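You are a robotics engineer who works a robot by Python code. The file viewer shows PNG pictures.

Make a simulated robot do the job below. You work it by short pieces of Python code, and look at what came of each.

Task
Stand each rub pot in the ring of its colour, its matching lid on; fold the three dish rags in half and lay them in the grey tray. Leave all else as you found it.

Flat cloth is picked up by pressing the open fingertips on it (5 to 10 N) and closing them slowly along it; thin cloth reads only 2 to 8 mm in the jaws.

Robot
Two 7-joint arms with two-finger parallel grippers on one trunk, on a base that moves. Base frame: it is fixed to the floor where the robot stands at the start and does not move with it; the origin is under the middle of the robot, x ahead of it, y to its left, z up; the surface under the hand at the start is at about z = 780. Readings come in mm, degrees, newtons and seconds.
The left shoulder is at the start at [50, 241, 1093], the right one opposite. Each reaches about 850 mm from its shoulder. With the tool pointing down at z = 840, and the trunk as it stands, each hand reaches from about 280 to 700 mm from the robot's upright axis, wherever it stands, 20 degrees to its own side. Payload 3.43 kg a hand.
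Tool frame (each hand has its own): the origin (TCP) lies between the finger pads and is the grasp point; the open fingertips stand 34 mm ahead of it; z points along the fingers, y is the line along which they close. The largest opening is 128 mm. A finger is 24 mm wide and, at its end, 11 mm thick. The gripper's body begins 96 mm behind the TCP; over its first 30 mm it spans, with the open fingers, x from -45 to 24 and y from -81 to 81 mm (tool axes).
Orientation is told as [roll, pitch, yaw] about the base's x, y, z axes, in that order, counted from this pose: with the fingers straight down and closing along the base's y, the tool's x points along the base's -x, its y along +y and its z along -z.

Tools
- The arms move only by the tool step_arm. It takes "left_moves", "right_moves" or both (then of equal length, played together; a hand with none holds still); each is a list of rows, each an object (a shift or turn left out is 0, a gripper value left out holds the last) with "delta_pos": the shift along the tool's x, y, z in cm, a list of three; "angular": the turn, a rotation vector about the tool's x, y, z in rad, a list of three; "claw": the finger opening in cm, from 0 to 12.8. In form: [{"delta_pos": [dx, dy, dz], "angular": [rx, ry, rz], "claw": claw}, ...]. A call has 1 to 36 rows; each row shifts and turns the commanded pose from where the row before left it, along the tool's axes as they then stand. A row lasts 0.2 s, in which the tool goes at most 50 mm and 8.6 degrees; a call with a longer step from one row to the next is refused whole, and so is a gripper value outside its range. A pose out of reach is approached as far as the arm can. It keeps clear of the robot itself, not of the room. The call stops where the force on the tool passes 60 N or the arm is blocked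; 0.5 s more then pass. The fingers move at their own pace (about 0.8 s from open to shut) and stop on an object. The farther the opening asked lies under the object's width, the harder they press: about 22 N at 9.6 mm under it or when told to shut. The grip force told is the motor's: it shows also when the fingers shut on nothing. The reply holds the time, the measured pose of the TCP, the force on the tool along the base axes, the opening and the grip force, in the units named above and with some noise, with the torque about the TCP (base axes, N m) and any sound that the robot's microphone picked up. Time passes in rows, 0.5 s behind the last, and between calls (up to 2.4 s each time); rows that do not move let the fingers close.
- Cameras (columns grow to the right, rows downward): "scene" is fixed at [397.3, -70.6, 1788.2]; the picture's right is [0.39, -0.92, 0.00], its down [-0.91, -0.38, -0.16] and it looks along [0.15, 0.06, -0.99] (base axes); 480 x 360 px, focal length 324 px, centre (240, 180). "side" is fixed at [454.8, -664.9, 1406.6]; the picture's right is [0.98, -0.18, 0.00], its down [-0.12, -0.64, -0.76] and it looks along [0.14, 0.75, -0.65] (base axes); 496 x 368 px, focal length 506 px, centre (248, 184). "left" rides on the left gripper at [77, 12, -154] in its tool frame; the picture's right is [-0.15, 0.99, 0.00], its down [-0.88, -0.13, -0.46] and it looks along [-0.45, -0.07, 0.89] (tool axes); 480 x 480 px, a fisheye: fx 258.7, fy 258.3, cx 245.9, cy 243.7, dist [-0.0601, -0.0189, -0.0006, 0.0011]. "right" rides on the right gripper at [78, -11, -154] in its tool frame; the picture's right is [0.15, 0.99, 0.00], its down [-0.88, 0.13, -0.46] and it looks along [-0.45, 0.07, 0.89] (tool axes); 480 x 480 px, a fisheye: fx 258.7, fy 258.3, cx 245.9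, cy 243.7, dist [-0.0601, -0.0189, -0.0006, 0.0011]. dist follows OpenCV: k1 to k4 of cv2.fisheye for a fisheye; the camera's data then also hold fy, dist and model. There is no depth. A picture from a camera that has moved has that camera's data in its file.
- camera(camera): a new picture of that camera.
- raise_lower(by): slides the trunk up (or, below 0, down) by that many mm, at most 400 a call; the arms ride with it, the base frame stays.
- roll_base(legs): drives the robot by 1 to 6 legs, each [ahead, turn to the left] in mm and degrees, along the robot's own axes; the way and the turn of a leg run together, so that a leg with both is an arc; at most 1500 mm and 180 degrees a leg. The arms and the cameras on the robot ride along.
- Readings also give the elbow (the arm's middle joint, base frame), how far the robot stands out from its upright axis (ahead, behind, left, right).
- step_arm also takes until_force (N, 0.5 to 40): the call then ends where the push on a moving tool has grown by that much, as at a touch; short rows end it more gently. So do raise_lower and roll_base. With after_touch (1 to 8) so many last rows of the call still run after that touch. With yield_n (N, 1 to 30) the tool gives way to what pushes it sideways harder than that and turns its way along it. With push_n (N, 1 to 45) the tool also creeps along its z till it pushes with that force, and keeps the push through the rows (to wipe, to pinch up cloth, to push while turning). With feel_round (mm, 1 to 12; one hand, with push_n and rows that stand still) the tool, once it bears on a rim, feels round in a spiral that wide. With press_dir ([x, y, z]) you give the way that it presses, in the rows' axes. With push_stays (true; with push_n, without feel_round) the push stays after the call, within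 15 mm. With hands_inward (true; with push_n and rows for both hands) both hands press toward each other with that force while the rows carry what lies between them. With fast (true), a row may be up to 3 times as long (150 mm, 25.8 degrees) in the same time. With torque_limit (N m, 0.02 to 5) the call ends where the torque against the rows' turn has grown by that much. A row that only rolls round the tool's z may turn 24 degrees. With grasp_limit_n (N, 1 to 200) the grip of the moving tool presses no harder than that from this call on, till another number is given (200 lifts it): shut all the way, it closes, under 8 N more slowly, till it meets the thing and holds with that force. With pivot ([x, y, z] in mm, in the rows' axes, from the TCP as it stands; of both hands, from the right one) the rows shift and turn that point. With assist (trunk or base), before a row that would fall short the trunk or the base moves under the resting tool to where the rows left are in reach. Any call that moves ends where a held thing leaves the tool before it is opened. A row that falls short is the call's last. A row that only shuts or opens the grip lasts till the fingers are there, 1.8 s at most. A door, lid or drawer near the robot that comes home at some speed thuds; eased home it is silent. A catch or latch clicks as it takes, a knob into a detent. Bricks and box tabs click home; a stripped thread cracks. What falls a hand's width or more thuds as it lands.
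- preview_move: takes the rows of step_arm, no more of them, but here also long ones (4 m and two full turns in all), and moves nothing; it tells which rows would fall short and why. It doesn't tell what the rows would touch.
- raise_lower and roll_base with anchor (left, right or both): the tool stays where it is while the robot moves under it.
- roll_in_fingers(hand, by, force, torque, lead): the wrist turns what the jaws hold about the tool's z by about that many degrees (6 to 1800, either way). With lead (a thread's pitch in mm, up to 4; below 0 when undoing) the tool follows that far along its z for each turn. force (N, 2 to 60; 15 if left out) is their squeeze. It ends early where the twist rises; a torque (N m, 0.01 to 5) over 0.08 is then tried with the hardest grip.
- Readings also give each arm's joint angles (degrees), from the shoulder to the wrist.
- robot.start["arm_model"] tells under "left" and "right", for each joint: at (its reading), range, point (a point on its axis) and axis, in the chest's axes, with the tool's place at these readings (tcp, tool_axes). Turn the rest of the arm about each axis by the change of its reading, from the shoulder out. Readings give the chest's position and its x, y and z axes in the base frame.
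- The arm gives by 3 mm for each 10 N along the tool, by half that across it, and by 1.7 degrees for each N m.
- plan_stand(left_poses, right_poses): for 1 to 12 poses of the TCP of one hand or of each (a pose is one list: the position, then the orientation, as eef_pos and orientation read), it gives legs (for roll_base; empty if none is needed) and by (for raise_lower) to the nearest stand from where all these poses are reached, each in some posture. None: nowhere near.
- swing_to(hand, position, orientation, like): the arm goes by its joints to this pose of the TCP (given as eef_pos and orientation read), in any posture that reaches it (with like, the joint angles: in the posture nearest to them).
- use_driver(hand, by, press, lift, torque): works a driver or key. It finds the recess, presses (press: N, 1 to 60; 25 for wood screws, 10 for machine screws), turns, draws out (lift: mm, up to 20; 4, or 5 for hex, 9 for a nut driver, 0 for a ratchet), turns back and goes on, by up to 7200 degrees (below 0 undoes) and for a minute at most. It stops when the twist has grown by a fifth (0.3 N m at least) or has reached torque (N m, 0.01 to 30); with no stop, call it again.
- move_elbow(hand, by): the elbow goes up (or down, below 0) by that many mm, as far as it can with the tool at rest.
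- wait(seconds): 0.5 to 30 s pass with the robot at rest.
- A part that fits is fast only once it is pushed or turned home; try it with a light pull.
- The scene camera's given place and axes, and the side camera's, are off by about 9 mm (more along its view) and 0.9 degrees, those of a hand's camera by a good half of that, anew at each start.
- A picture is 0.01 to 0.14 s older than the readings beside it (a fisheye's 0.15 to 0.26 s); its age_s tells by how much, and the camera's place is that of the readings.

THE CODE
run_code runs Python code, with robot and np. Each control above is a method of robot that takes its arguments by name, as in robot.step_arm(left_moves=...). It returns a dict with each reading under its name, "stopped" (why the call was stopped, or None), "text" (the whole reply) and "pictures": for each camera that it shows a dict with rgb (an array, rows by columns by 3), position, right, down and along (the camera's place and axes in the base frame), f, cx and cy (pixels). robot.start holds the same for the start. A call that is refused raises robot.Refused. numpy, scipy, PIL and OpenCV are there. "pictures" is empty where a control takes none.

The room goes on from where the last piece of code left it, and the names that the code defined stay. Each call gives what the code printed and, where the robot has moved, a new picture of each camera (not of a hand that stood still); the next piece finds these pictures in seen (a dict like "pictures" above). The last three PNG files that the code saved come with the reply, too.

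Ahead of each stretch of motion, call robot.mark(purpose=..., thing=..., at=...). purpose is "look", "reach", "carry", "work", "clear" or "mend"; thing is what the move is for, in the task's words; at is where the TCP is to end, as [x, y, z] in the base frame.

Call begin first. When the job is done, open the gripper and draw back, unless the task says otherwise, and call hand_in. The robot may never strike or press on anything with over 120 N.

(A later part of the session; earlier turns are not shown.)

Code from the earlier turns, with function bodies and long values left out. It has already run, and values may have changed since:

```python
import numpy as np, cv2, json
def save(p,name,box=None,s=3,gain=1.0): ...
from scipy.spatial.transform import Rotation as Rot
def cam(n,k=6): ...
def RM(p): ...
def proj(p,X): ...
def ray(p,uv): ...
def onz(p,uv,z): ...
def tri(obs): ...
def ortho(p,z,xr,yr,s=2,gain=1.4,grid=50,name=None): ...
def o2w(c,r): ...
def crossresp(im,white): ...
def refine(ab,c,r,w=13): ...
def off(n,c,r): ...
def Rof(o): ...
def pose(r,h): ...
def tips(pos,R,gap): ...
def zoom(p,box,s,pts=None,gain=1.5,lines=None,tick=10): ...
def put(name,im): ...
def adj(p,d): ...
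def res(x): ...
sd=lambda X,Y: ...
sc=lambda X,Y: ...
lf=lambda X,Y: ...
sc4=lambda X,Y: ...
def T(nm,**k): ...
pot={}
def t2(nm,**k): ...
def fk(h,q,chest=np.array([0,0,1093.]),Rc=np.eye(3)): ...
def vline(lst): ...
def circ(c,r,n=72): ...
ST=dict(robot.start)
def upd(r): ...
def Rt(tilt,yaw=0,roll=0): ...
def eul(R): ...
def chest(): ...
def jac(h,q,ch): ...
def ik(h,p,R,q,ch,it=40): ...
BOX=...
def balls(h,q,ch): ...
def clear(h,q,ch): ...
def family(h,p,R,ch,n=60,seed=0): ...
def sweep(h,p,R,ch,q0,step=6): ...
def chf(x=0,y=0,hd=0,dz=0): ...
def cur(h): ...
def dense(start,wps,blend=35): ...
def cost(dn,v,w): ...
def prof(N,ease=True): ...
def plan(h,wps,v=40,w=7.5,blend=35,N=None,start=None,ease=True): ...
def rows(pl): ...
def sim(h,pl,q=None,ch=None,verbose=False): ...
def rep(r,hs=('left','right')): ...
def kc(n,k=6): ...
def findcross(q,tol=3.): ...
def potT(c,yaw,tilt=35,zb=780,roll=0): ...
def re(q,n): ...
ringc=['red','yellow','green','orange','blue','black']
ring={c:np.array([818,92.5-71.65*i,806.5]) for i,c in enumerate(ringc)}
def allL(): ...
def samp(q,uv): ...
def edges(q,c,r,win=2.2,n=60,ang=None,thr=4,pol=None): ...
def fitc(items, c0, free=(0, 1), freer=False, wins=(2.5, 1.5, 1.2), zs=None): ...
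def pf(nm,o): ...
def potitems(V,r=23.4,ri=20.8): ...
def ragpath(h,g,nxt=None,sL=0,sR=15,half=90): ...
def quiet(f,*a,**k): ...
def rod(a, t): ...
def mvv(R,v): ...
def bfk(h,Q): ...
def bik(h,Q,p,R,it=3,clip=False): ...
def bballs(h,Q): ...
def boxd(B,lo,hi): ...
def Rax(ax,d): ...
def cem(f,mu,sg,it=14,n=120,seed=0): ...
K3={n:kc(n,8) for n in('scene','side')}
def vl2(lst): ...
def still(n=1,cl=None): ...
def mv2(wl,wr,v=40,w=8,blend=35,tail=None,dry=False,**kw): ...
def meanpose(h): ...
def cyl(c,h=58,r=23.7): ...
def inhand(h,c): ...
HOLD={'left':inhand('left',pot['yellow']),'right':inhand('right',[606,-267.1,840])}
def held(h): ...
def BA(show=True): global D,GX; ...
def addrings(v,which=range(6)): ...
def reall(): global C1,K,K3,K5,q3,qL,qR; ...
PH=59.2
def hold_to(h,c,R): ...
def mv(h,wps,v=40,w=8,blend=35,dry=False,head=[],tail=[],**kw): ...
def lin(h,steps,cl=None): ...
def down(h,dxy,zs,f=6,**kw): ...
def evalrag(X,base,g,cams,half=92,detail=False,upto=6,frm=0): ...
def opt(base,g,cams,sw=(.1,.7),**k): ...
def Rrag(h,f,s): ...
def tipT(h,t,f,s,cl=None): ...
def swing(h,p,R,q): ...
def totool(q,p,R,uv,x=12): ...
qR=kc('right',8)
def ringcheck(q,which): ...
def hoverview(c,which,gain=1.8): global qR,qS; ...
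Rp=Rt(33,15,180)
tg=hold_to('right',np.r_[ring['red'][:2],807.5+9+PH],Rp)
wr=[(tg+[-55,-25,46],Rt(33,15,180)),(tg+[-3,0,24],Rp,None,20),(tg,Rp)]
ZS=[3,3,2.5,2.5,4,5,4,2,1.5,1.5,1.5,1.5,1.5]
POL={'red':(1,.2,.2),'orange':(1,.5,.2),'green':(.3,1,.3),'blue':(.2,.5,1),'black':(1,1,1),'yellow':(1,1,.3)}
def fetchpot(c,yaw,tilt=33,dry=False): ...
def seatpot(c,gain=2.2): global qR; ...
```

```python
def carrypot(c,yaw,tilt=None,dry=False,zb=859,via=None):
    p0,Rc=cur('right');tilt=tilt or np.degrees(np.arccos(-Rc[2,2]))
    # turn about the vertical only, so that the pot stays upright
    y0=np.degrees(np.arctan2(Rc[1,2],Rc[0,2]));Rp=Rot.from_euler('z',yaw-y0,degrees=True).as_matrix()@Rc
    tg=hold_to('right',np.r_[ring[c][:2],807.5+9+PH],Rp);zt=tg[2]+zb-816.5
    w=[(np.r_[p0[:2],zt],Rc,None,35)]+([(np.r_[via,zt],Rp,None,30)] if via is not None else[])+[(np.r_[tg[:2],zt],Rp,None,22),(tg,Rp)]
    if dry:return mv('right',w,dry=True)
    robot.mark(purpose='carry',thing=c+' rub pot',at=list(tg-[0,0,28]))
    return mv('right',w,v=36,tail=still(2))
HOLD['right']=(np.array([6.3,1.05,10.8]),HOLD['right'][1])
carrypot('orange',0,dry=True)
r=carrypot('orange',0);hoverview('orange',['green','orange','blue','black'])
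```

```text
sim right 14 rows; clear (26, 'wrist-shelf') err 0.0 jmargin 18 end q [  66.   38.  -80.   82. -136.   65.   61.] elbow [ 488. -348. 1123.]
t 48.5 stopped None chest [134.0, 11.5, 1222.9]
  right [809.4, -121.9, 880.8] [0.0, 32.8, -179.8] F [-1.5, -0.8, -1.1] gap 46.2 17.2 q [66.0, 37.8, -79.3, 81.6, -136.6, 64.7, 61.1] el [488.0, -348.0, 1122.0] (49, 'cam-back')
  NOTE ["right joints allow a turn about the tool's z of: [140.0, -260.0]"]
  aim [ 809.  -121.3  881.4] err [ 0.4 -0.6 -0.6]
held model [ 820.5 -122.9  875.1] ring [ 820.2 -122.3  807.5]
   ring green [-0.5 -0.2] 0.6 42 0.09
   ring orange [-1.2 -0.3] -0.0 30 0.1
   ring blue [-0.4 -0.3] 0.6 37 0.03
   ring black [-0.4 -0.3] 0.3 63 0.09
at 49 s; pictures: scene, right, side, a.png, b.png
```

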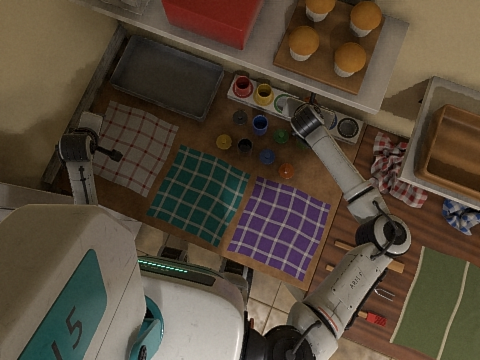

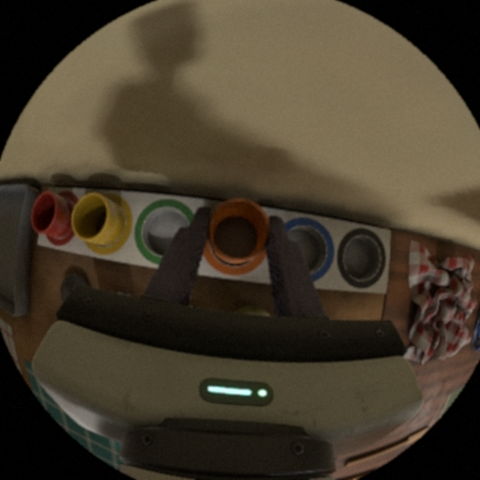

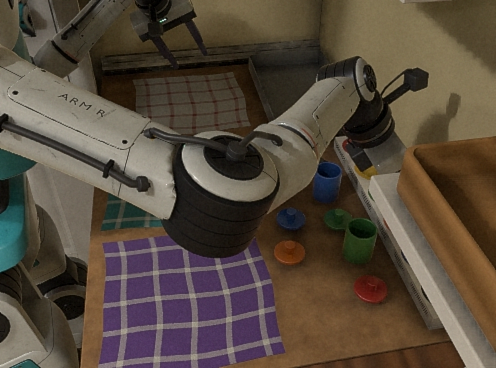

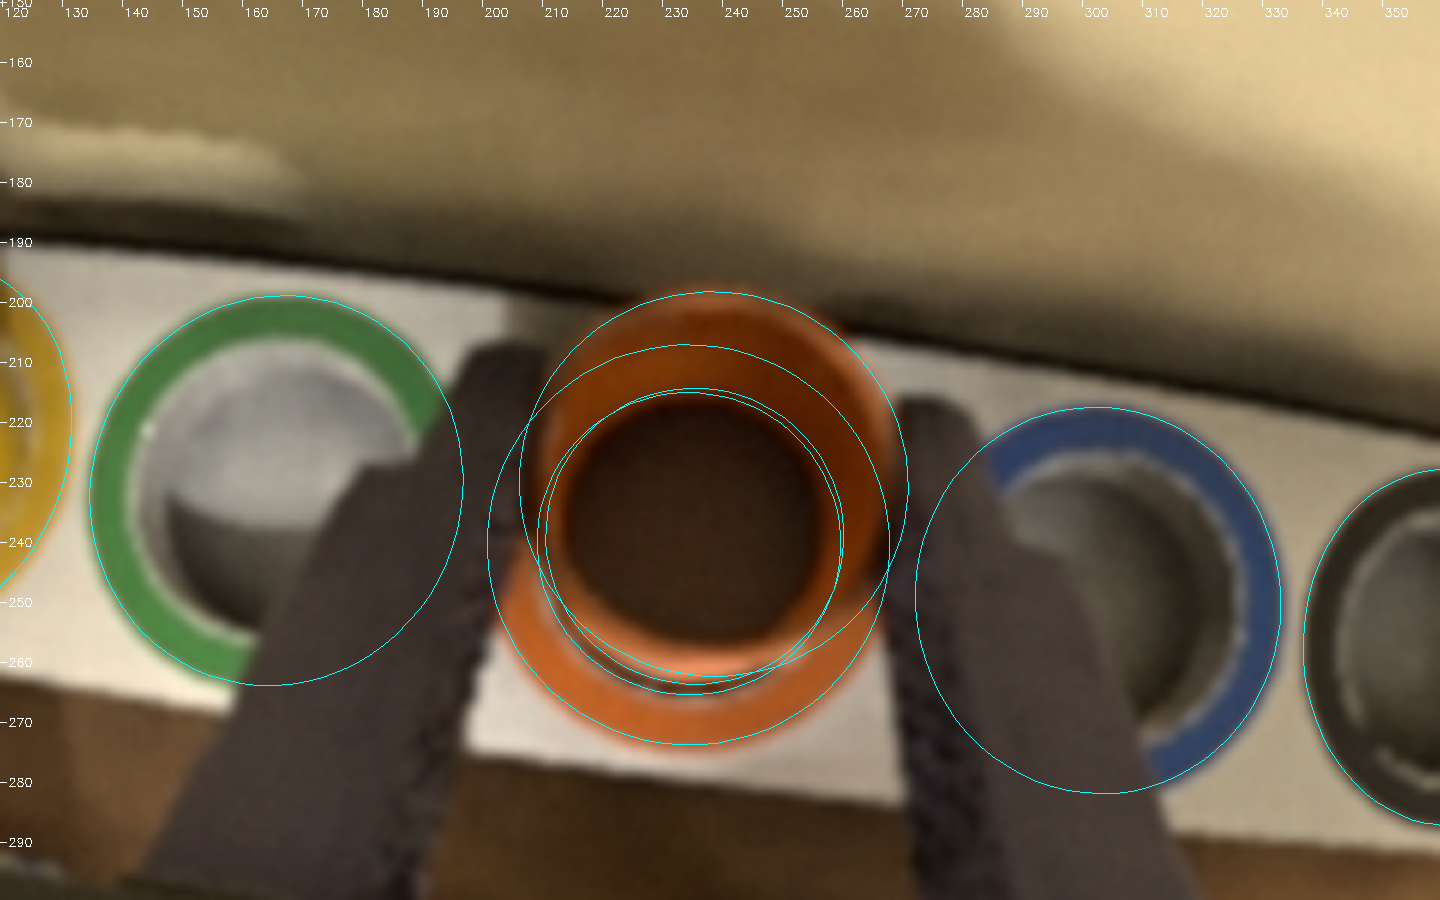

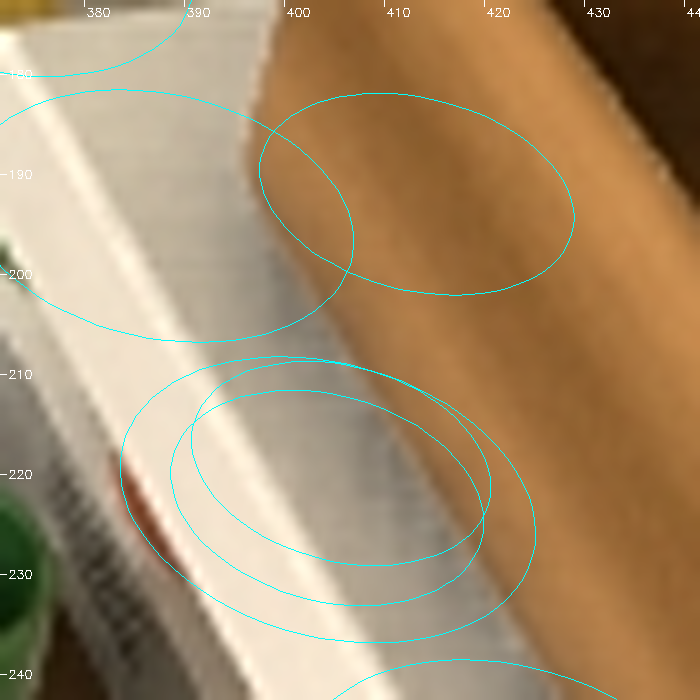

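```python
ZS=[3,3,2.5,2.5,4,5,4,2,1.5,1.5,1.5,1.5]
r=down('right',(-1.0,0.2),ZS)
if abs(held('right')[2]-847.5)<1.5:
    fetchpot('green',0,dry=True);r=fetchpot('green',0);seatpot('green')
```

```text
t 51.6 stopped stopped in row 12 (right hand): the force on the tool changed by as much as was asked; the commanded pose now lies on the row's line, as far along as the tool got chest [133.8, 11.5, 1222.9]
  right [808.0, -121.4, 853.2] [0.1, 32.8, -179.8] F [-0.5, -1.0, 0.6] gap 46.2 16.8 q [63.5, 36.6, -79.9, 79.1, -138.8, 61.9, 61.9] el [485.0, -343.0, 1110.0] (50, 'cam-back')
  NOTE ["right joints allow a turn about the tool's z of: [130.0, -260.0]", "stopped in row 12 (right hand): the force on the tool changed by as much as was asked; the commanded pose now lies on the row's line, as far along as the tool got"]
  moved [ -1.4   0.5 -27.6] held [ 819.1 -122.4  847.5]
sim right 7 rows; clear (51, 'fore-shelfR') err 0.0 jmargin 18 end q [  58.   50.  -82.  102. -146.   66.   74.] elbow [ 445. -406. 1111.]
t 55.1 stopped None chest [133.9, 11.4, 1223.8]
  right [720.3, -151.4, 844.3] [0.1, 32.9, -179.7] F [-0.4, -1.2, -0.6] gap 46.2 17.5 q [57.5, 49.5, -81.4, 102.0, -146.1, 66.1, 73.2] el [445.0, -405.0, 1110.0] (72, 'fore-shelfR')
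  NOTE ["right joints allow a turn about the tool's z of: [130.0, -280.0]"]
  aim [ 720.  -152.   845.4] err [ 0.3  0.6 -1.1]
green inner [ 730.3 -152.3  839.5] dr 0.19 n 39 med 0.18
   prior [ 730.5 -152.   839.5] [ 730.5 -151.4  839.5]
   in hand [5.8 0.9 9.5]
at 55 s; pictures: scene, right, side, a.png
```

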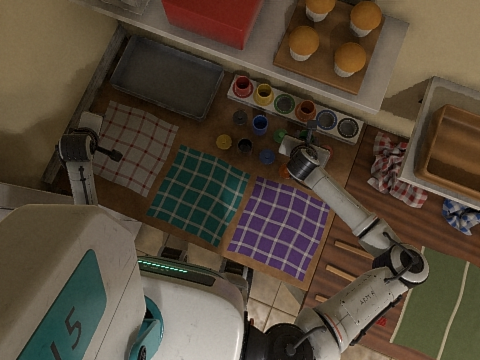

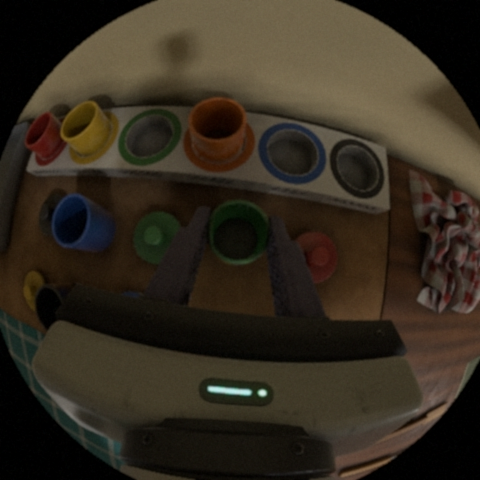

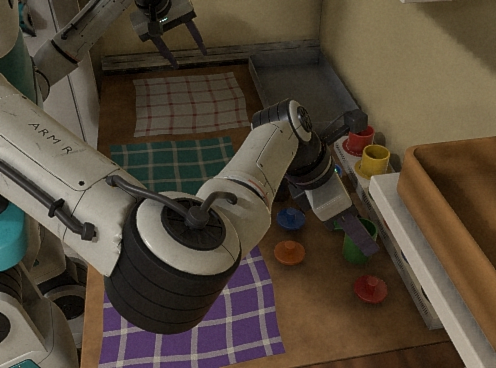

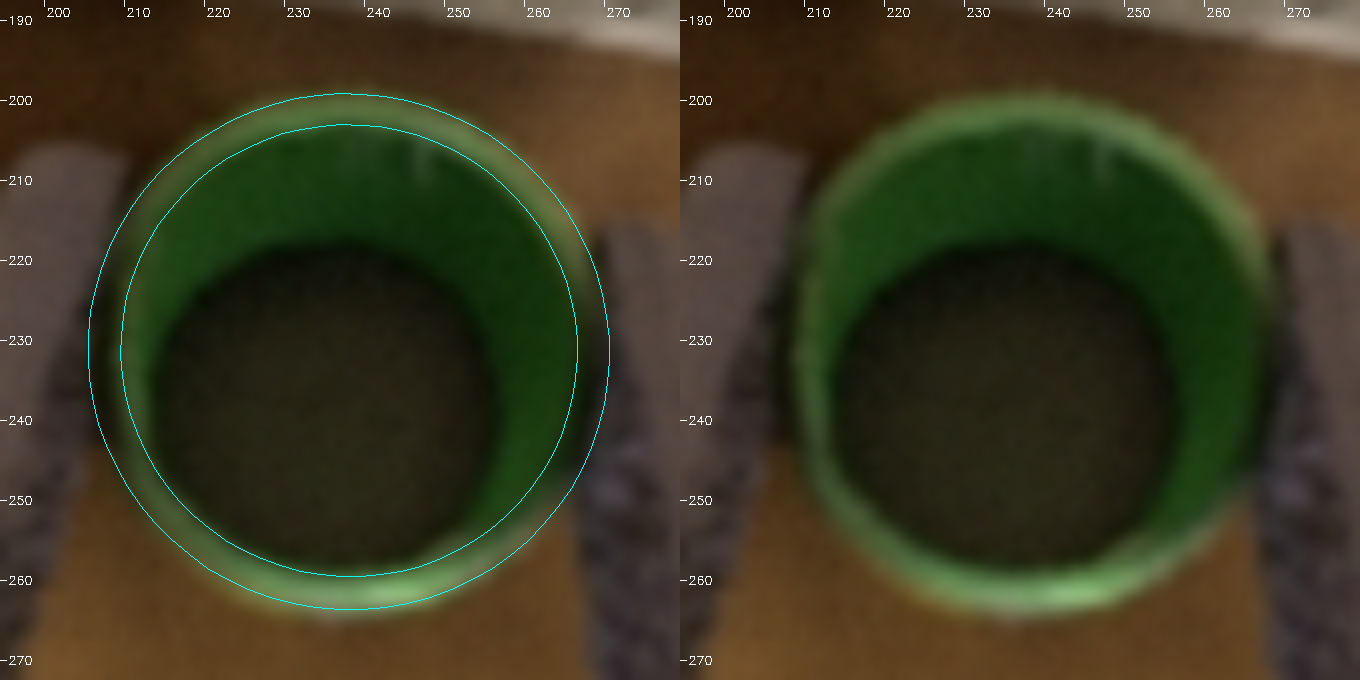

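```python
carrypot('green',3,dry=True,zb=857)
r=carrypot('green',3,zb=857);hoverview('green',['green','blue','black'])
```

```text
sim right 9 rows; clear (29, 'wrist-shelf') err 0.0 jmargin 19 end q [  67.   28.  -80.   76. -138.   66.   62.] elbow [ 505. -297. 1115.]
t 57.6 stopped None chest [134.0, 11.4, 1222.4]
  right [810.2, -50.7, 881.4] [-0.1, 32.7, -177.2] F [-0.5, -1.4, -0.9] gap 46.2 17.8 q [67.1, 27.8, -79.6, 76.0, -138.0, 66.7, 61.7] el [505.0, -297.0, 1115.0] (49, 'cam-back')
  NOTE ["right joints allow a turn about the tool's z of: [130.0, -260.0]"]
  aim [809.9 -49.8 880.5] err [ 0.3 -0.9  0.9]
held model [820.2 -51.1 876.6] ring [820.  -50.2 807.5]
   ring green [ 0.7 -1. ] 1.1 37 0.13
   ring blue [ 0.1 -1.3] 0.4 58 0.09
   ring black [ 0.1 -1.3] 0.1 63 0.09
at 58 s; pictures: scene, right, side, a.png, b.png
```

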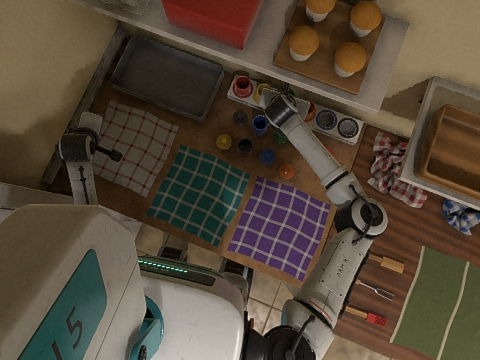

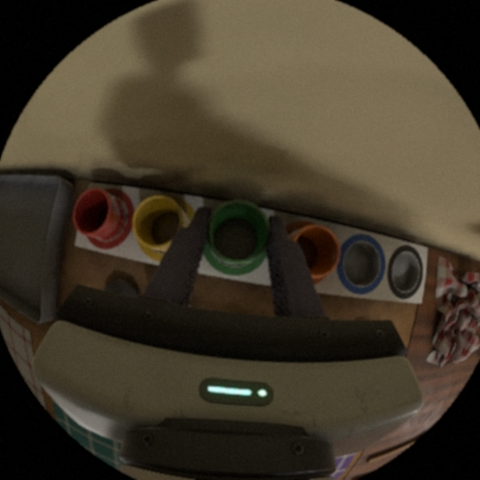

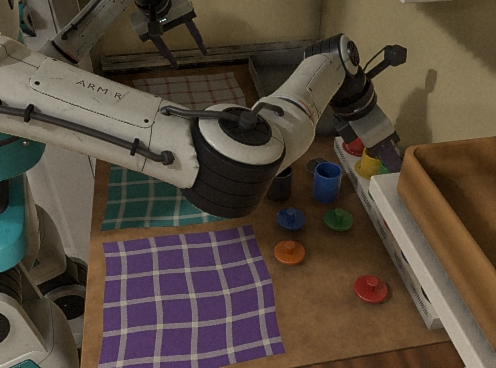

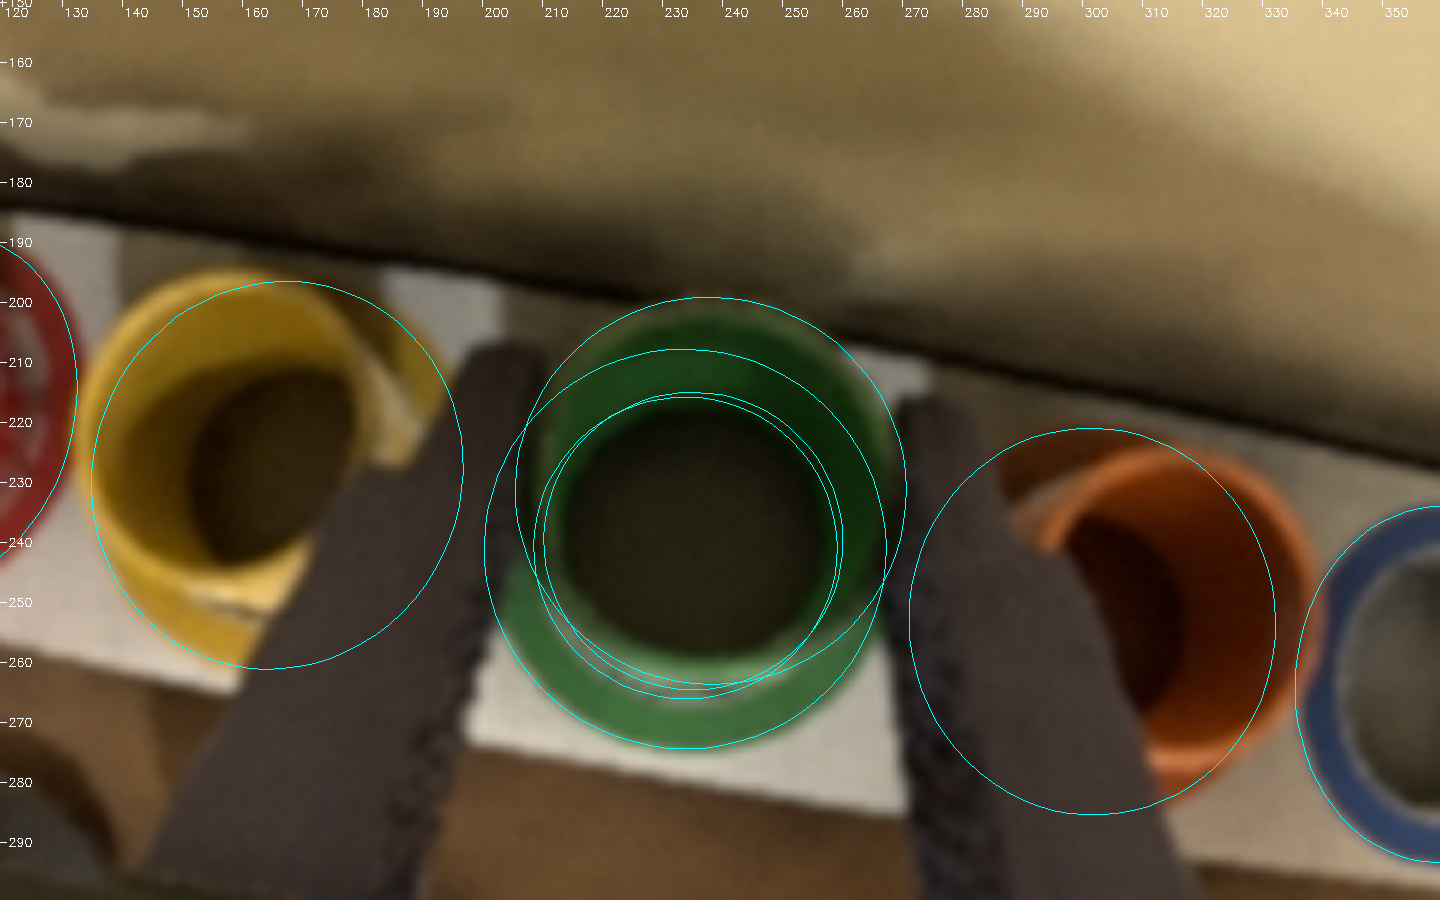

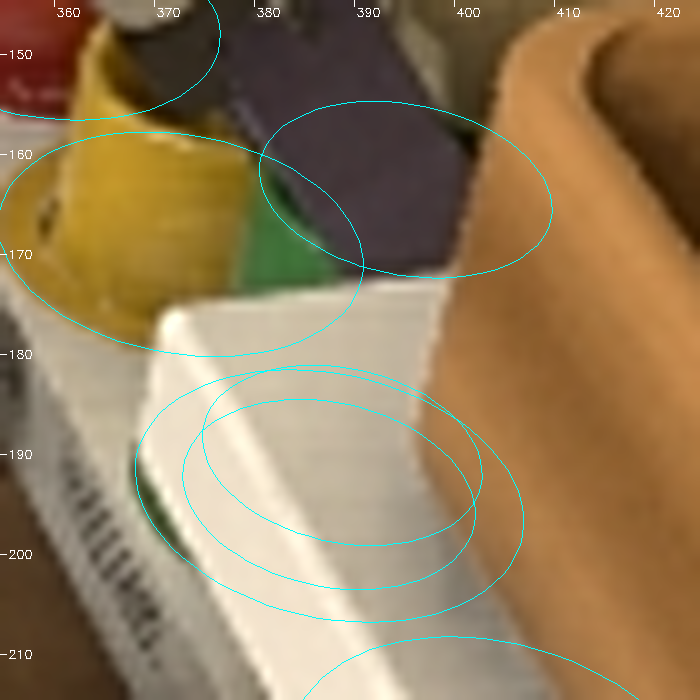

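```python
r=down('right',(0.2,-0.3),[3,3,2.5,2.5,4,5,4,2.5,2,1.5,1.5,1.5])
q0=np.array(ST['right_joint angles']);ch=chest()
for tilt in(33,40):
  for c,yaws in(('black',(-15,-25,-35)),('blue',(0,-10,-18))):
    for yaw in yaws:
        pa,Ra=potT(pot[c],12,tilt,roll=180);pb,Rb=potT(ring[c],yaw,tilt,zb=788.4,roll=180)
        w=[(pa+[0,0,50],Ra),(pa,Ra,None,0),(pa+[0,0,77],Ra),(pb+[0,0,69],Rb,None,22),(pb,Rb)]
        print(tilt,c,yaw,quiet(sim,'right',plan('right',w),q0,ch)[1])
```

```text
t 60.7 stopped stopped in row 12 (right hand): the force on the tool changed by as much as was asked; the commanded pose now lies on the row's line, as far along as the tool got chest [133.9, 11.5, 1222.4]
  right [810.8, -50.8, 852.3] [-0.1, 32.8, -177.2] F [-0.4, -1.5, 0.8] gap 46.2 18.1 q [64.6, 26.5, -80.4, 72.7, -140.0, 63.4, 62.1] el [502.0, -291.0, 1103.0] (48, 'cam-back')
  NOTE ["right joints allow a turn about the tool's z of: [130.0, -260.0]", "stopped in row 12 (right hand): the force on the tool changed by as much as was asked; the commanded pose now lies on the row's line, as far along as the tool got"]
  moved [  0.6  -0.1 -29.1] held [820.8 -51.2 847.5]
33 black -15 sim right 20 rows; clear (7, 'fore-shelfR') err 0.0 jmargin 10 end q [  61.   50.  -76.   80. -138.   61.   66.] elbow [ 451. -405. 1120.]
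33 black -25 sim right 20 rows; clear (10, 'fore-shelfR') err 0.0 jmargin 10 end q [  61.   46.  -76.   78. -141.   68.   76.] elbow [ 461. -387. 1115.]
33 black -35 sim right 20 rows; clear (19, 'fore-shelfR') err 0.0 jmargin 10 end q [  61.   41.  -75.   74. -143.   74.   84.] elbow [ 473. -367. 1109.]
33 blue 0 sim right 15 rows; clear (18, 'fore-shelfR') err 0.0 jmargin 18 end q [  62.   46.  -78.   82. -135.   57.   56.] elbow [ 462. -389. 1118.]
33 blue -10 sim right 15 rows; clear (29, 'wrist-shelf') err 0.0 jmargin 18 end q [  62.   43.  -78.   80. -140.   64.   67.] elbow [ 470. -373. 1113.]
33 blue -18 sim right 15 rows; clear (28, 'wrist-shelf') err 0.0 jmargin 17 end q [  62.   40.  -78.   78. -142.   69.   75.] elbow [ 478. -358. 1109.]
40 black -15 sim right 20 rows; clear (23, 'fore-shelfR') err 0.5 jmargin 0 end q [  60.   52.  -81.   86. -148.   59.   77.] elbow [ 444. -413. 1121.]
40 black -25 sim right 20 rows; clear (23, 'fore-shelfR') err 0.4 jmargin 0 end q [  60.   47.  -80.   83. -150.   67.   85.] elbow [ 456. -393. 1113.]
40 black -35 sim right 20 rows; clear (31, 'fore-shelfR') err 0.4 jmargin 0 end q [  60.   42.  -78.   78. -151.   75.   92.] elbow [ 469. -369. 1105.]
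40 blue 0 sim right 15 rows; clear (30, 'fore-shelfR') err 0.0 jmargin 6 end q [  60.   49.  -80.   87. -147.   53.   66.] elbow [ 451. -401. 1114.]
40 blue -10 sim right 15 rows; clear (39, 'fore-shelfR') err 0.0 jmargin 6 end q [  60.   45.  -80.   86. -151.   62.   76.] elbow [ 461. -382. 1106.]
40 blue -18 sim right 15 rows; clear (50, 'fore-shelfR') err 0.0 jmargin 6 end q [  60.   41.  -79.   83. -152.   69.   83.] elbow [ 470. -364. 1101.]
at 61 s; pictures: scene, right, side
```

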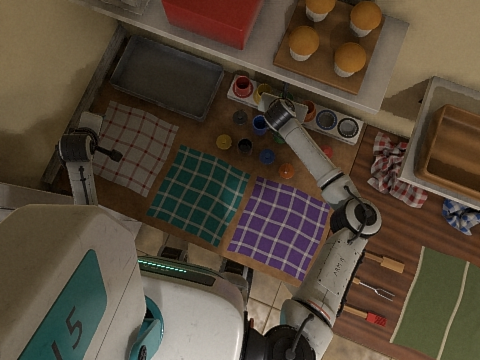

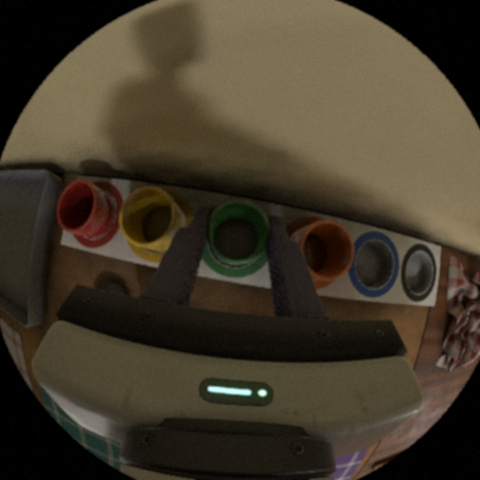

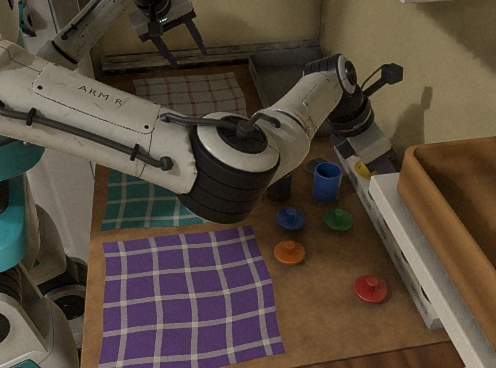

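```python
qs_,qd_=K3['scene'],K3['side']
put('a.png',np.hstack([zoom(qs_,(385,65,480,215),6,gain=1.3),zoom(qd_,(355,130,496,280),6,gain=1.1)]))
BOX['shelfR']=([620,-1100,1092],[900,-340,1120]);BOX['shelfRtray']=([645,-1100,1115],[900,-355,1200])
for yaw in(-25,-15):
    pb,Rb=potT(ring['black'],yaw,35,zb=857,roll=180)
    F=sweep('right',pb,Rb,ch,[61,46,-76,78,-141,68,76],4);print(yaw)
    for o in F[::4]:print('  ',*o)
```

```text
-25
   [ 434. -343. 1030.] [  39.9   32.6  -27.4   85.7 -164.    88.3   51.9] (32, 'wrist-shelf') 0
   [ 440. -365. 1054.] [  44.3   38.3  -37.3   85.7 -157.1   86.    58.4] (32, 'wrist-shelf') 7
   [ 447. -382. 1080.] [  50.    43.   -48.1   85.7 -150.8   83.1   64.3] (25, 'fore-shelfR') 13
   [ 453. -393. 1107.] [  56.7   46.5  -59.5   85.7 -145.1   79.9   69.6] (19, 'fore-shelfR') 19
   [ 460. -400. 1133.] [  64.2   48.8  -71.1   85.7 -140.1   76.4   74.2] (14, 'fore-shelfR') 24
   [ 467. -403. 1165.] [  74.1   50.1  -86.    85.7 -134.4   71.8   79.4] (14, 'fore-shelfR') 30
   [ 473. -402. 1190.] [  82.1   49.9  -97.9   85.7 -130.1   67.9   83.2] (18, 'fore-shelfR') 34
   [ 479. -396. 1216.] [  90.    48.6 -109.8   85.7 -125.9   63.5   86.9] (25, 'fore-shelfR') 37
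   [ 484. -387. 1242.] [  97.5   46.2 -121.6   85.7 -121.6   58.7   90.6] (29, 'fore-shelf') 25
   [ 490. -372. 1268.] [ 104.3   42.5 -133.    85.7 -117.1   53.2   94.3] (23, 'fore-shelf') 14
   [ 496. -352. 1294.] [ 110.    37.5 -144.1   85.7 -112.3   47.    98. ] (16, 'fore-shelf') 3
-15
   [ 418. -336. 1010.] [  34.5   30.1  -17.    88.2 -164.    85.6   36.2] (32, 'wrist-shelf') 0
   [ 423. -364. 1033.] [  37.8   36.8  -26.5   88.2 -157.2   83.1   43.3] (32, 'fore-shelfR') 7
   [ 428. -386. 1059.] [  42.5   42.7  -36.9   88.2 -151.    80.    49.8] (26, 'fore-shelfR') 13
   [ 434. -402. 1086.] [  48.6   47.4  -48.    88.2 -145.5   76.6   55.4] (22, 'fore-shelfR') 18
   [ 440. -412. 1113.] [  55.7   50.8  -59.5   88.2 -140.9   73.    60.4] (18, 'fore-shelfR') 23
   [ 446. -418. 1138.] [  63.5   53.   -71.4   88.2 -136.8   69.4   64.8] (14, 'fore-shelfR') 27
   [ 453. -421. 1169.] [  73.9   54.3  -86.4   88.2 -132.2   64.8   69.7] (14, 'fore-shelfR') 32
   [ 459. -419. 1193.] [  82.3   54.   -98.4   88.2 -128.8   60.9   73.4] (18, 'fore-shelfR') 35
   [ 465. -414. 1217.] [  90.5   52.8 -110.4   88.2 -125.5   56.7   77.1] (22, 'fore-shelfR') 37
   [ 471. -405. 1243.] [  98.3   50.4 -122.3   88.2 -122.1   52.1   80.9] (26, 'fore-shelfR') 25
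   [ 478. -392. 1268.] [ 105.4   46.7 -134.    88.2 -118.6   46.8   85. ] (32, 'fore-shelfR') 13
   [ 484. -372. 1294.] [ 111.4   41.7 -145.1   88.2 -115.    40.7   89.4] (30, 'fore-shelf') 2
at 61 s; pictures: a.png
```

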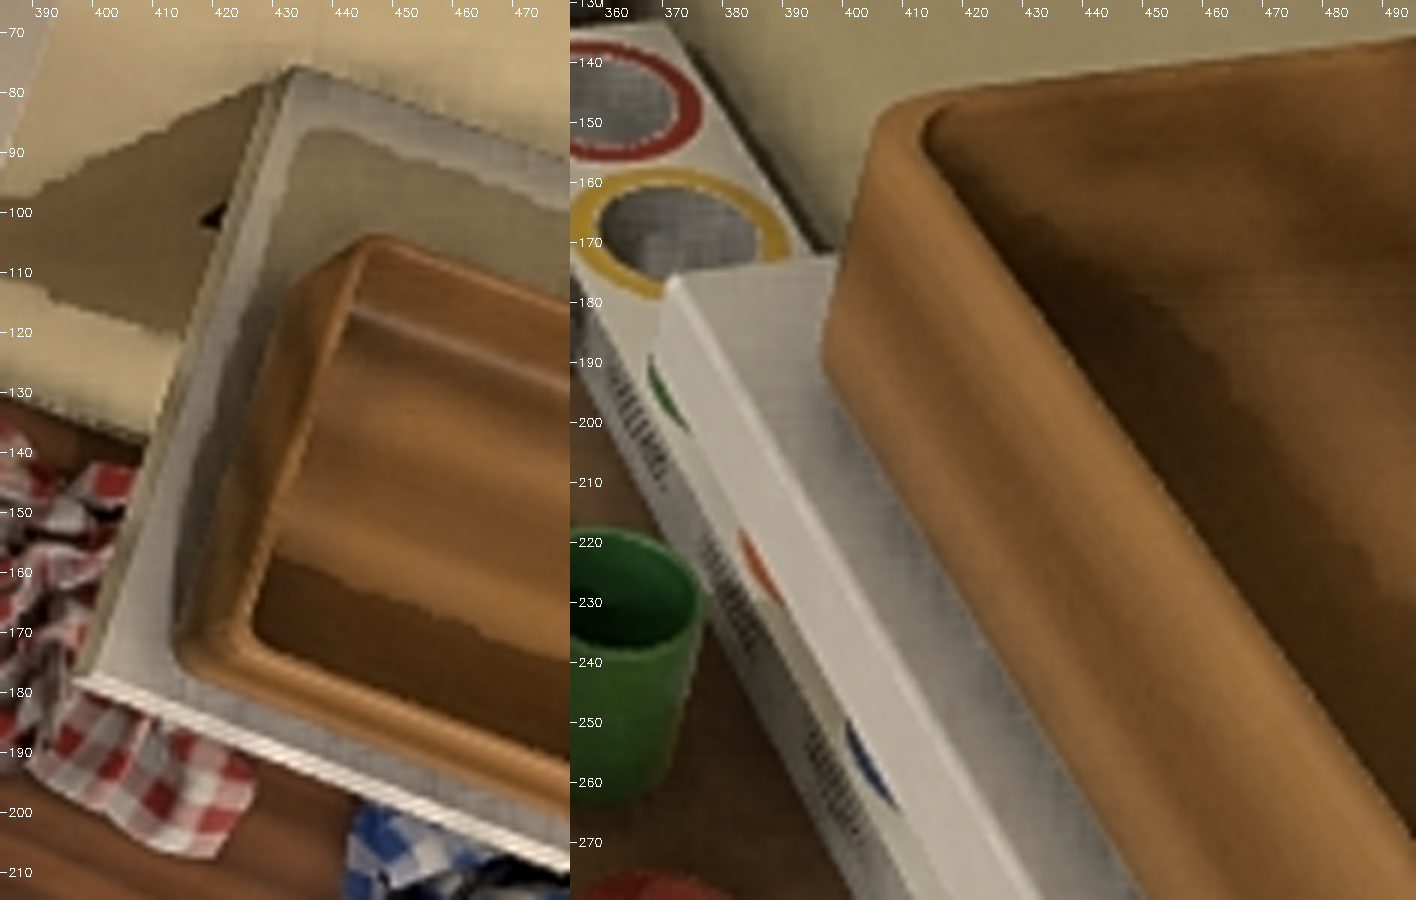

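```python
BOX['shelfR']=([622,-1100,1094],[900,-343,1120])
for tilt in(33,36):
  for py in(-10,5,20):
    for yaw in(-35,-45):
        pa,Ra=potT(pot['black'],py,tilt,roll=180);pb,Rb=potT(ring['black'],yaw,tilt,zb=788.4,roll=180)
        w=[(pa+[0,0,50],Ra),(pa,Ra,None,0),(pa+[0,0,44],Ra),(np.array([695,-150,pa[2]+44]),Rt(tilt,yaw/1.5,180)),(pb+[0,0,36],Rb,None,12),(pb,Rb)]
        print(tilt,py,yaw,quiet(sim,'right',plan('right',w),q0,ch)[1])
```

```text
33 -10 -35 sim right 19 rows; clear (25, 'fore-shelfR') err 0.0 jmargin 10 end q [  61.   41.  -74.   74. -143.   74.   84.] elbow [ 472. -367. 1109.]
33 -10 -45 sim right 19 rows; clear (22, 'body-back') err 0.0 jmargin 10 end q [  62.   36.  -73.   68. -144.   80.   90.] elbow [ 483. -343. 1104.]
33 5 -35 sim right 19 rows; clear (25, 'fore-shelfR') err 0.0 jmargin 10 end q [  61.   41.  -74.   74. -143.   74.   84.] elbow [ 472. -367. 1109.]
33 5 -45 sim right 19 rows; clear (22, 'body-back') err 0.0 jmargin 10 end q [  62.   36.  -73.   68. -144.   80.   90.] elbow [ 483. -343. 1104.]
33 20 -35 sim right 20 rows; clear (25, 'fore-shelfR') err 0.0 jmargin 12 end q [  61.   41.  -74.   74. -143.   74.   84.] elbow [ 472. -367. 1108.]
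33 20 -45 sim right 21 rows; clear (22, 'body-back') err 0.0 jmargin 12 end q [  62.   36.  -73.   68. -144.   80.   90.] elbow [ 483. -343. 1104.]
36 -10 -35 sim right 19 rows; clear (30, 'fore-shelfR') err 0.0 jmargin 6 end q [  61.   42.  -76.   76. -147.   75.   87.] elbow [ 470. -368. 1106.]
36 -10 -45 sim right 19 rows; clear (27, 'body-back') err 0.0 jmargin 6 end q [  61.   36.  -74.   70. -148.   80.   93.] elbow [ 482. -343. 1101.]
36 5 -35 sim right 19 rows; clear (30, 'fore-shelfR') err 0.0 jmargin 6 end q [  60.   41.  -75.   76. -147.   75.   87.] elbow [ 470. -368. 1105.]
36 5 -45 sim right 19 rows; clear (27, 'body-back') err 0.0 jmargin 5 end q [  61.   36.  -74.   70. -148.   81.   93.] elbow [ 481. -343. 1100.]
36 20 -35 sim right 20 rows; clear (31, 'fore-shelfR') err 0.0 jmargin 7 end q [  60.   41.  -74.   76. -147.   75.   87.] elbow [ 470. -368. 1104.]
36 20 -45 sim right 21 rows; clear (27, 'body-back') err 0.0 jmargin 7 end q [  61.   36.  -73.   70. -148.   81.   93.] elbow [ 481. -342. 1099.]
at 61 s; pictures: none, as the robot has not moved
```

```python
fetchpot('black',0,35,dry=True);r=fetchpot('black',0,35);seatpot('black',3)
```

```text
sim right 10 rows; clear (50, 'cam-back') err 0.0 jmargin 7 end q [  57.   25.  -88.  106. -157.   89.   94.] elbow [ 484. -286. 1066.]
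t 64.7 stopped None chest [133.9, 11.5, 1222.3]
  right [625.5, 13.3, 844.2] [0.1, 35.1, -179.8] F [0.1, -2.3, 0.5] gap 47.3 19.3 q [56.7, 24.9, -88.1, 106.5, -157.5, 88.6, 93.2] el [483.0, -286.0, 1064.0] (88, 'elbow-shelfR')
  NOTE ["right joints allow a turn about the tool's z of: [80.0, -310.0]"]
  aim [625.8  13.6 845. ] err [-0.3 -0.3 -0.8]
black inner [637.5  12.5 839.5] dr 0.09 n 42 med 0.19
   prior [637.5  13.6 839.5] [637.5  13.3 839.5]
   in hand [ 7.1  0.9 10.7]
at 65 s; pictures: scene, right, side, a.png
```

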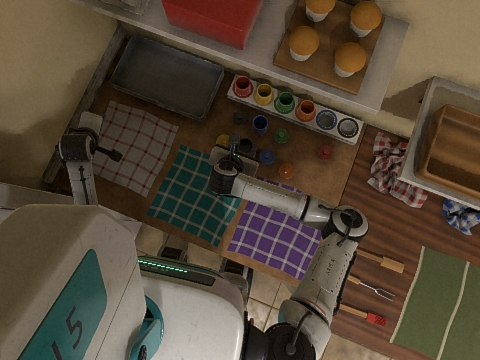

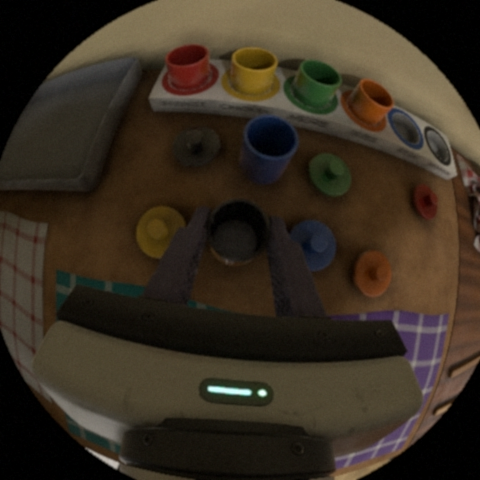

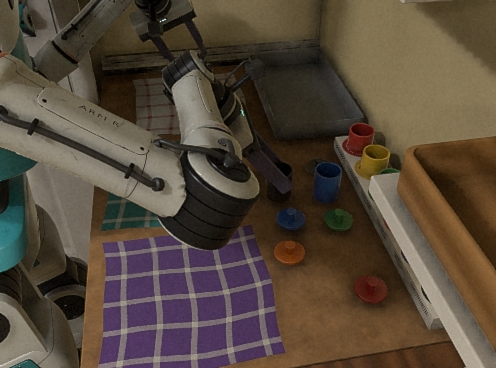

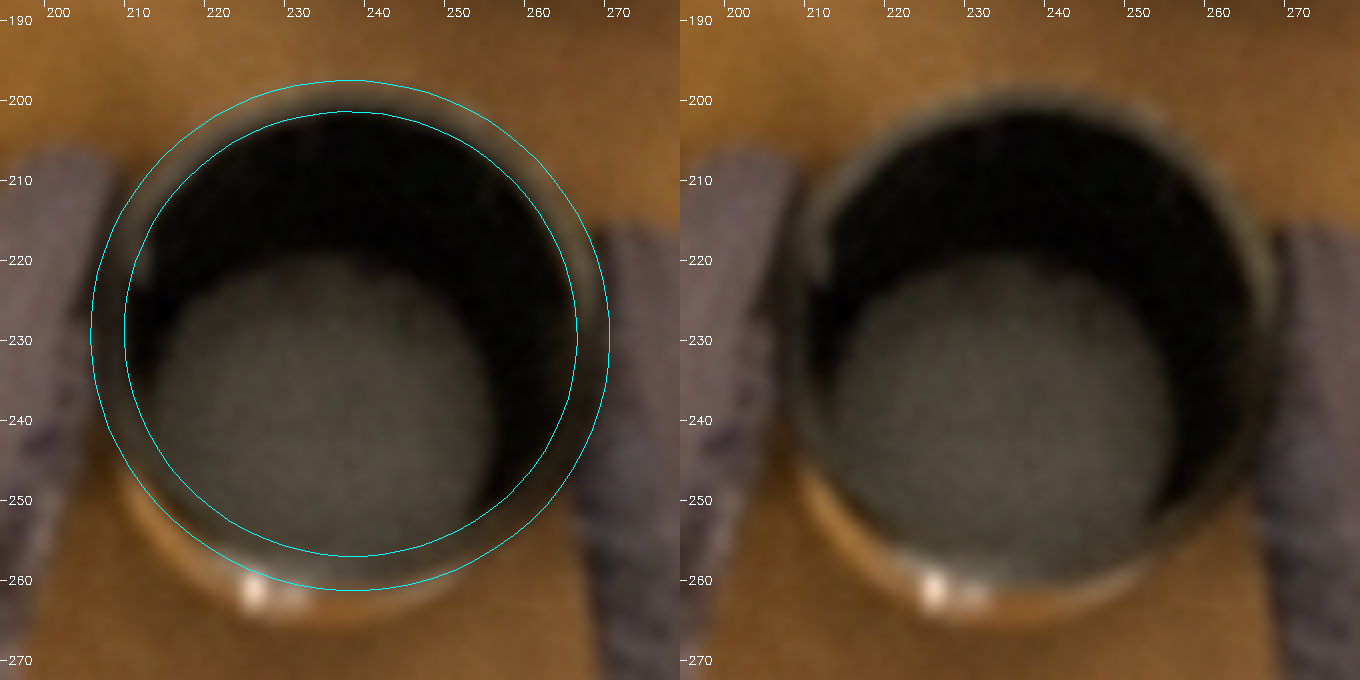

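```python
carrypot('black',-37,dry=True,zb=826,via=[690,-150])
r=carrypot('black',-37,zb=826,via=[690,-150]);hoverview('black',['blue','black'])
```

```text
sim right 12 rows; clear (32, 'fore-shelfR') err 0.0 jmargin 8 end q [  62.   42.  -73.   77. -145.   79.   86.] elbow [ 474. -368. 1114.]
t 67.9 stopped None chest [134.0, 11.4, 1221.9]
  right [810.5, -259.1, 879.4] [-0.3, 35.1, 142.8] F [-0.5, -0.9, 1.1] gap 47.3 19.6 q [66.7, 42.6, -80.5, 77.4, -141.0, 76.9, 89.1] el [478.0, -371.0, 1130.0] (30, 'fore-shelfR')
  NOTE ["right joints allow a turn about the tool's z of: [100.0, -280.0]"]
  aim [ 811.2 -258.6  880.4] err [-0.7 -0.5 -1. ]
held model [ 819.5 -267.   874.7] ring [ 820.3 -266.4  807.5]
   ring blue [-1.1 -1.3] 0.5 37 0.09
   ring black [-0.8 -1.6] 0.9 34 0.1
at 68 s; pictures: scene, right, side, a.png, b.png
```

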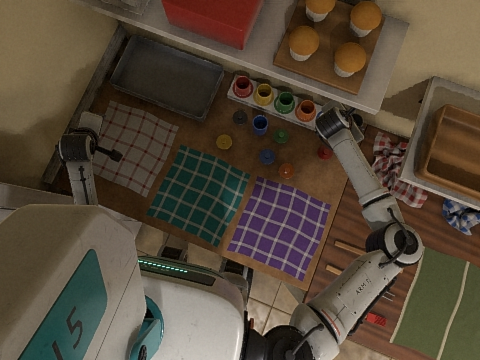

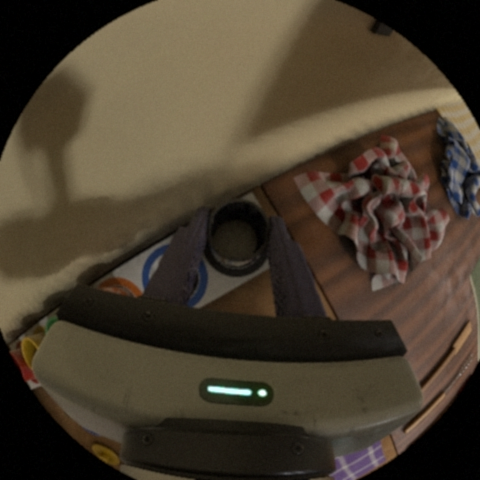

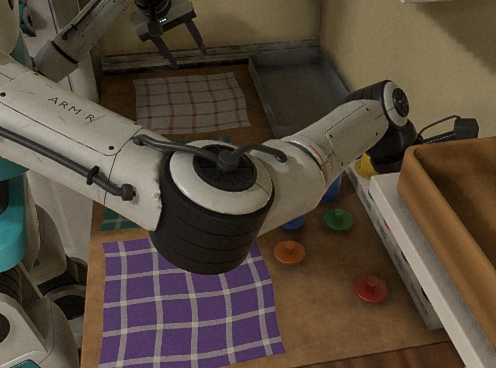

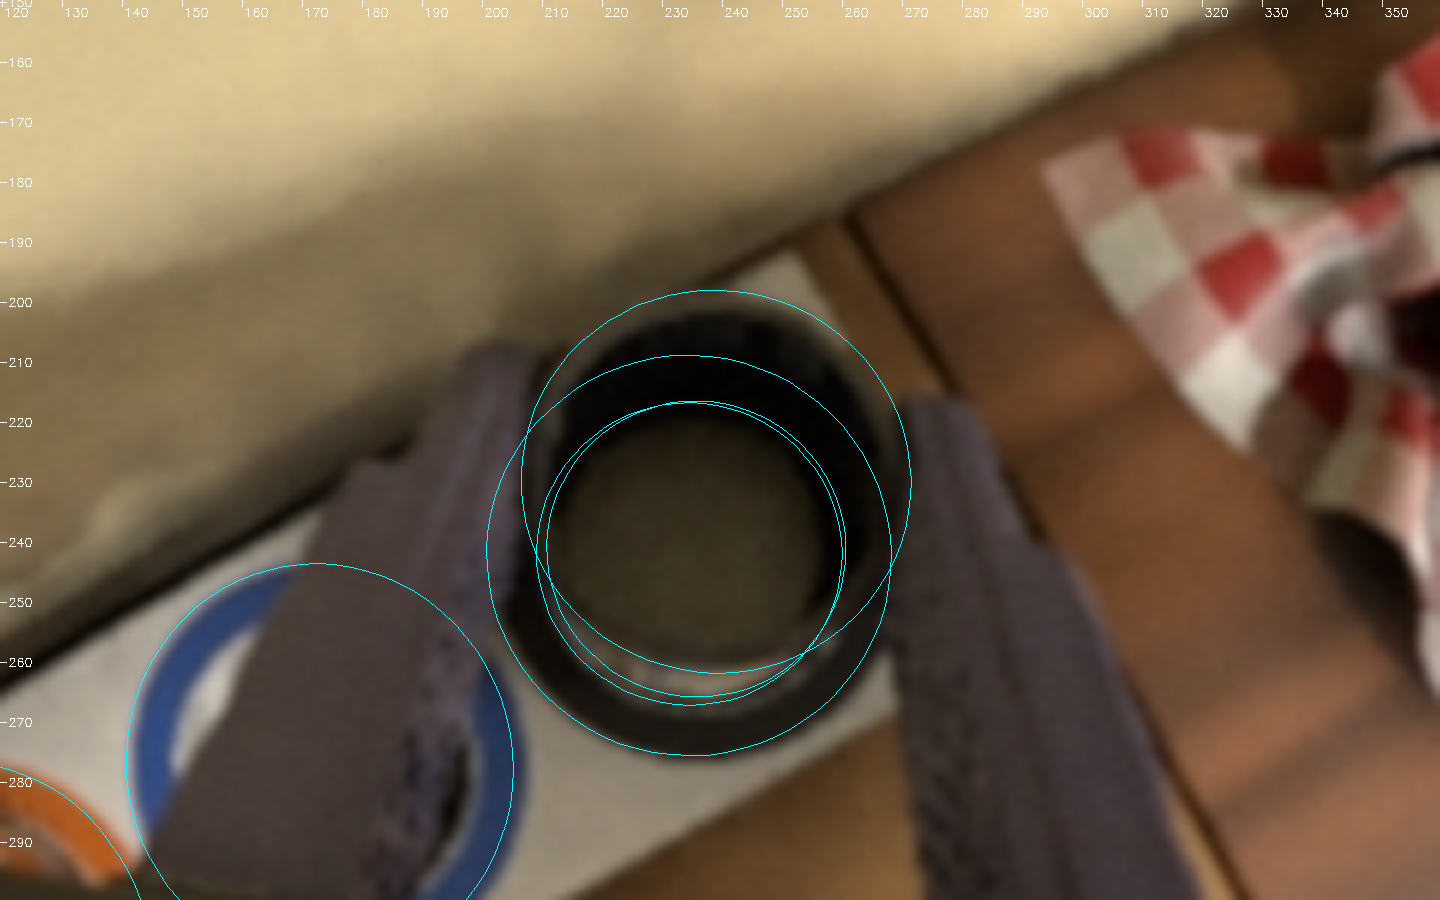

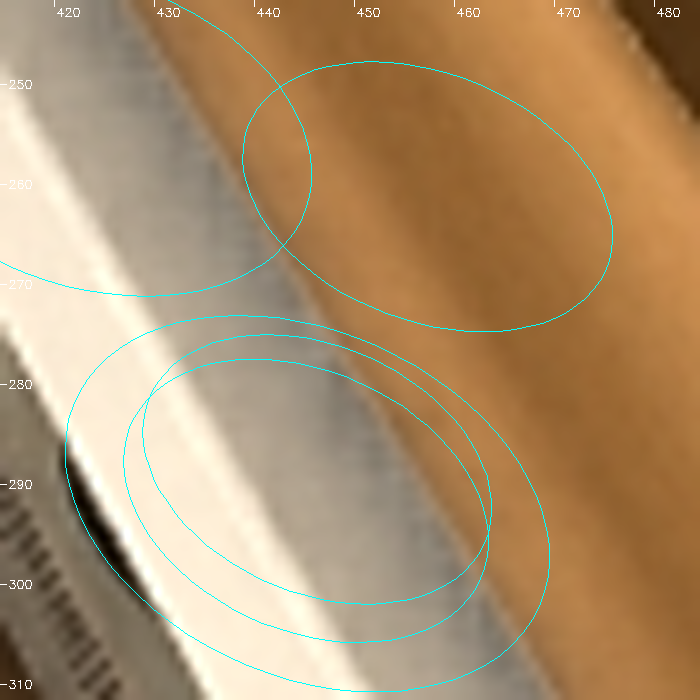

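```python
r=down('right',(-0.4,-1.0),[2.5,3,2.5,2.5,4,4.5,4,2,1.5,1.5,1.5,1.5])
if abs(held('right')[2]-847.5)<1.5:
    fetchpot('blue',0,34,dry=True)
```

```text
t 70.5 stopped None chest [133.4, 11.7, 1223.6]
  right [810.2, -260.1, 852.2] [-0.1, 35.2, 142.9] F [-0.2, -0.2, 4.7] gap 47.3 19.5 q [65.0, 41.1, -82.6, 74.1, -142.1, 73.3, 90.7] el [479.0, -365.0, 1122.0] (33, 'fore-shelfR')
  NOTE ["right joints allow a turn about the tool's z of: [100.0, -280.0]"]
  moved [ -0.3  -1.  -27.2] held [ 819.2 -268.   847.5]
sim right 12 rows; clear (32, 'fore-shelfR') err 0.0 jmargin 16 end q [  64.   26.  -90.   92. -148.   75.   86.] elbow [ 500. -288. 1100.]
at 71 s; pictures: scene, right, side
```

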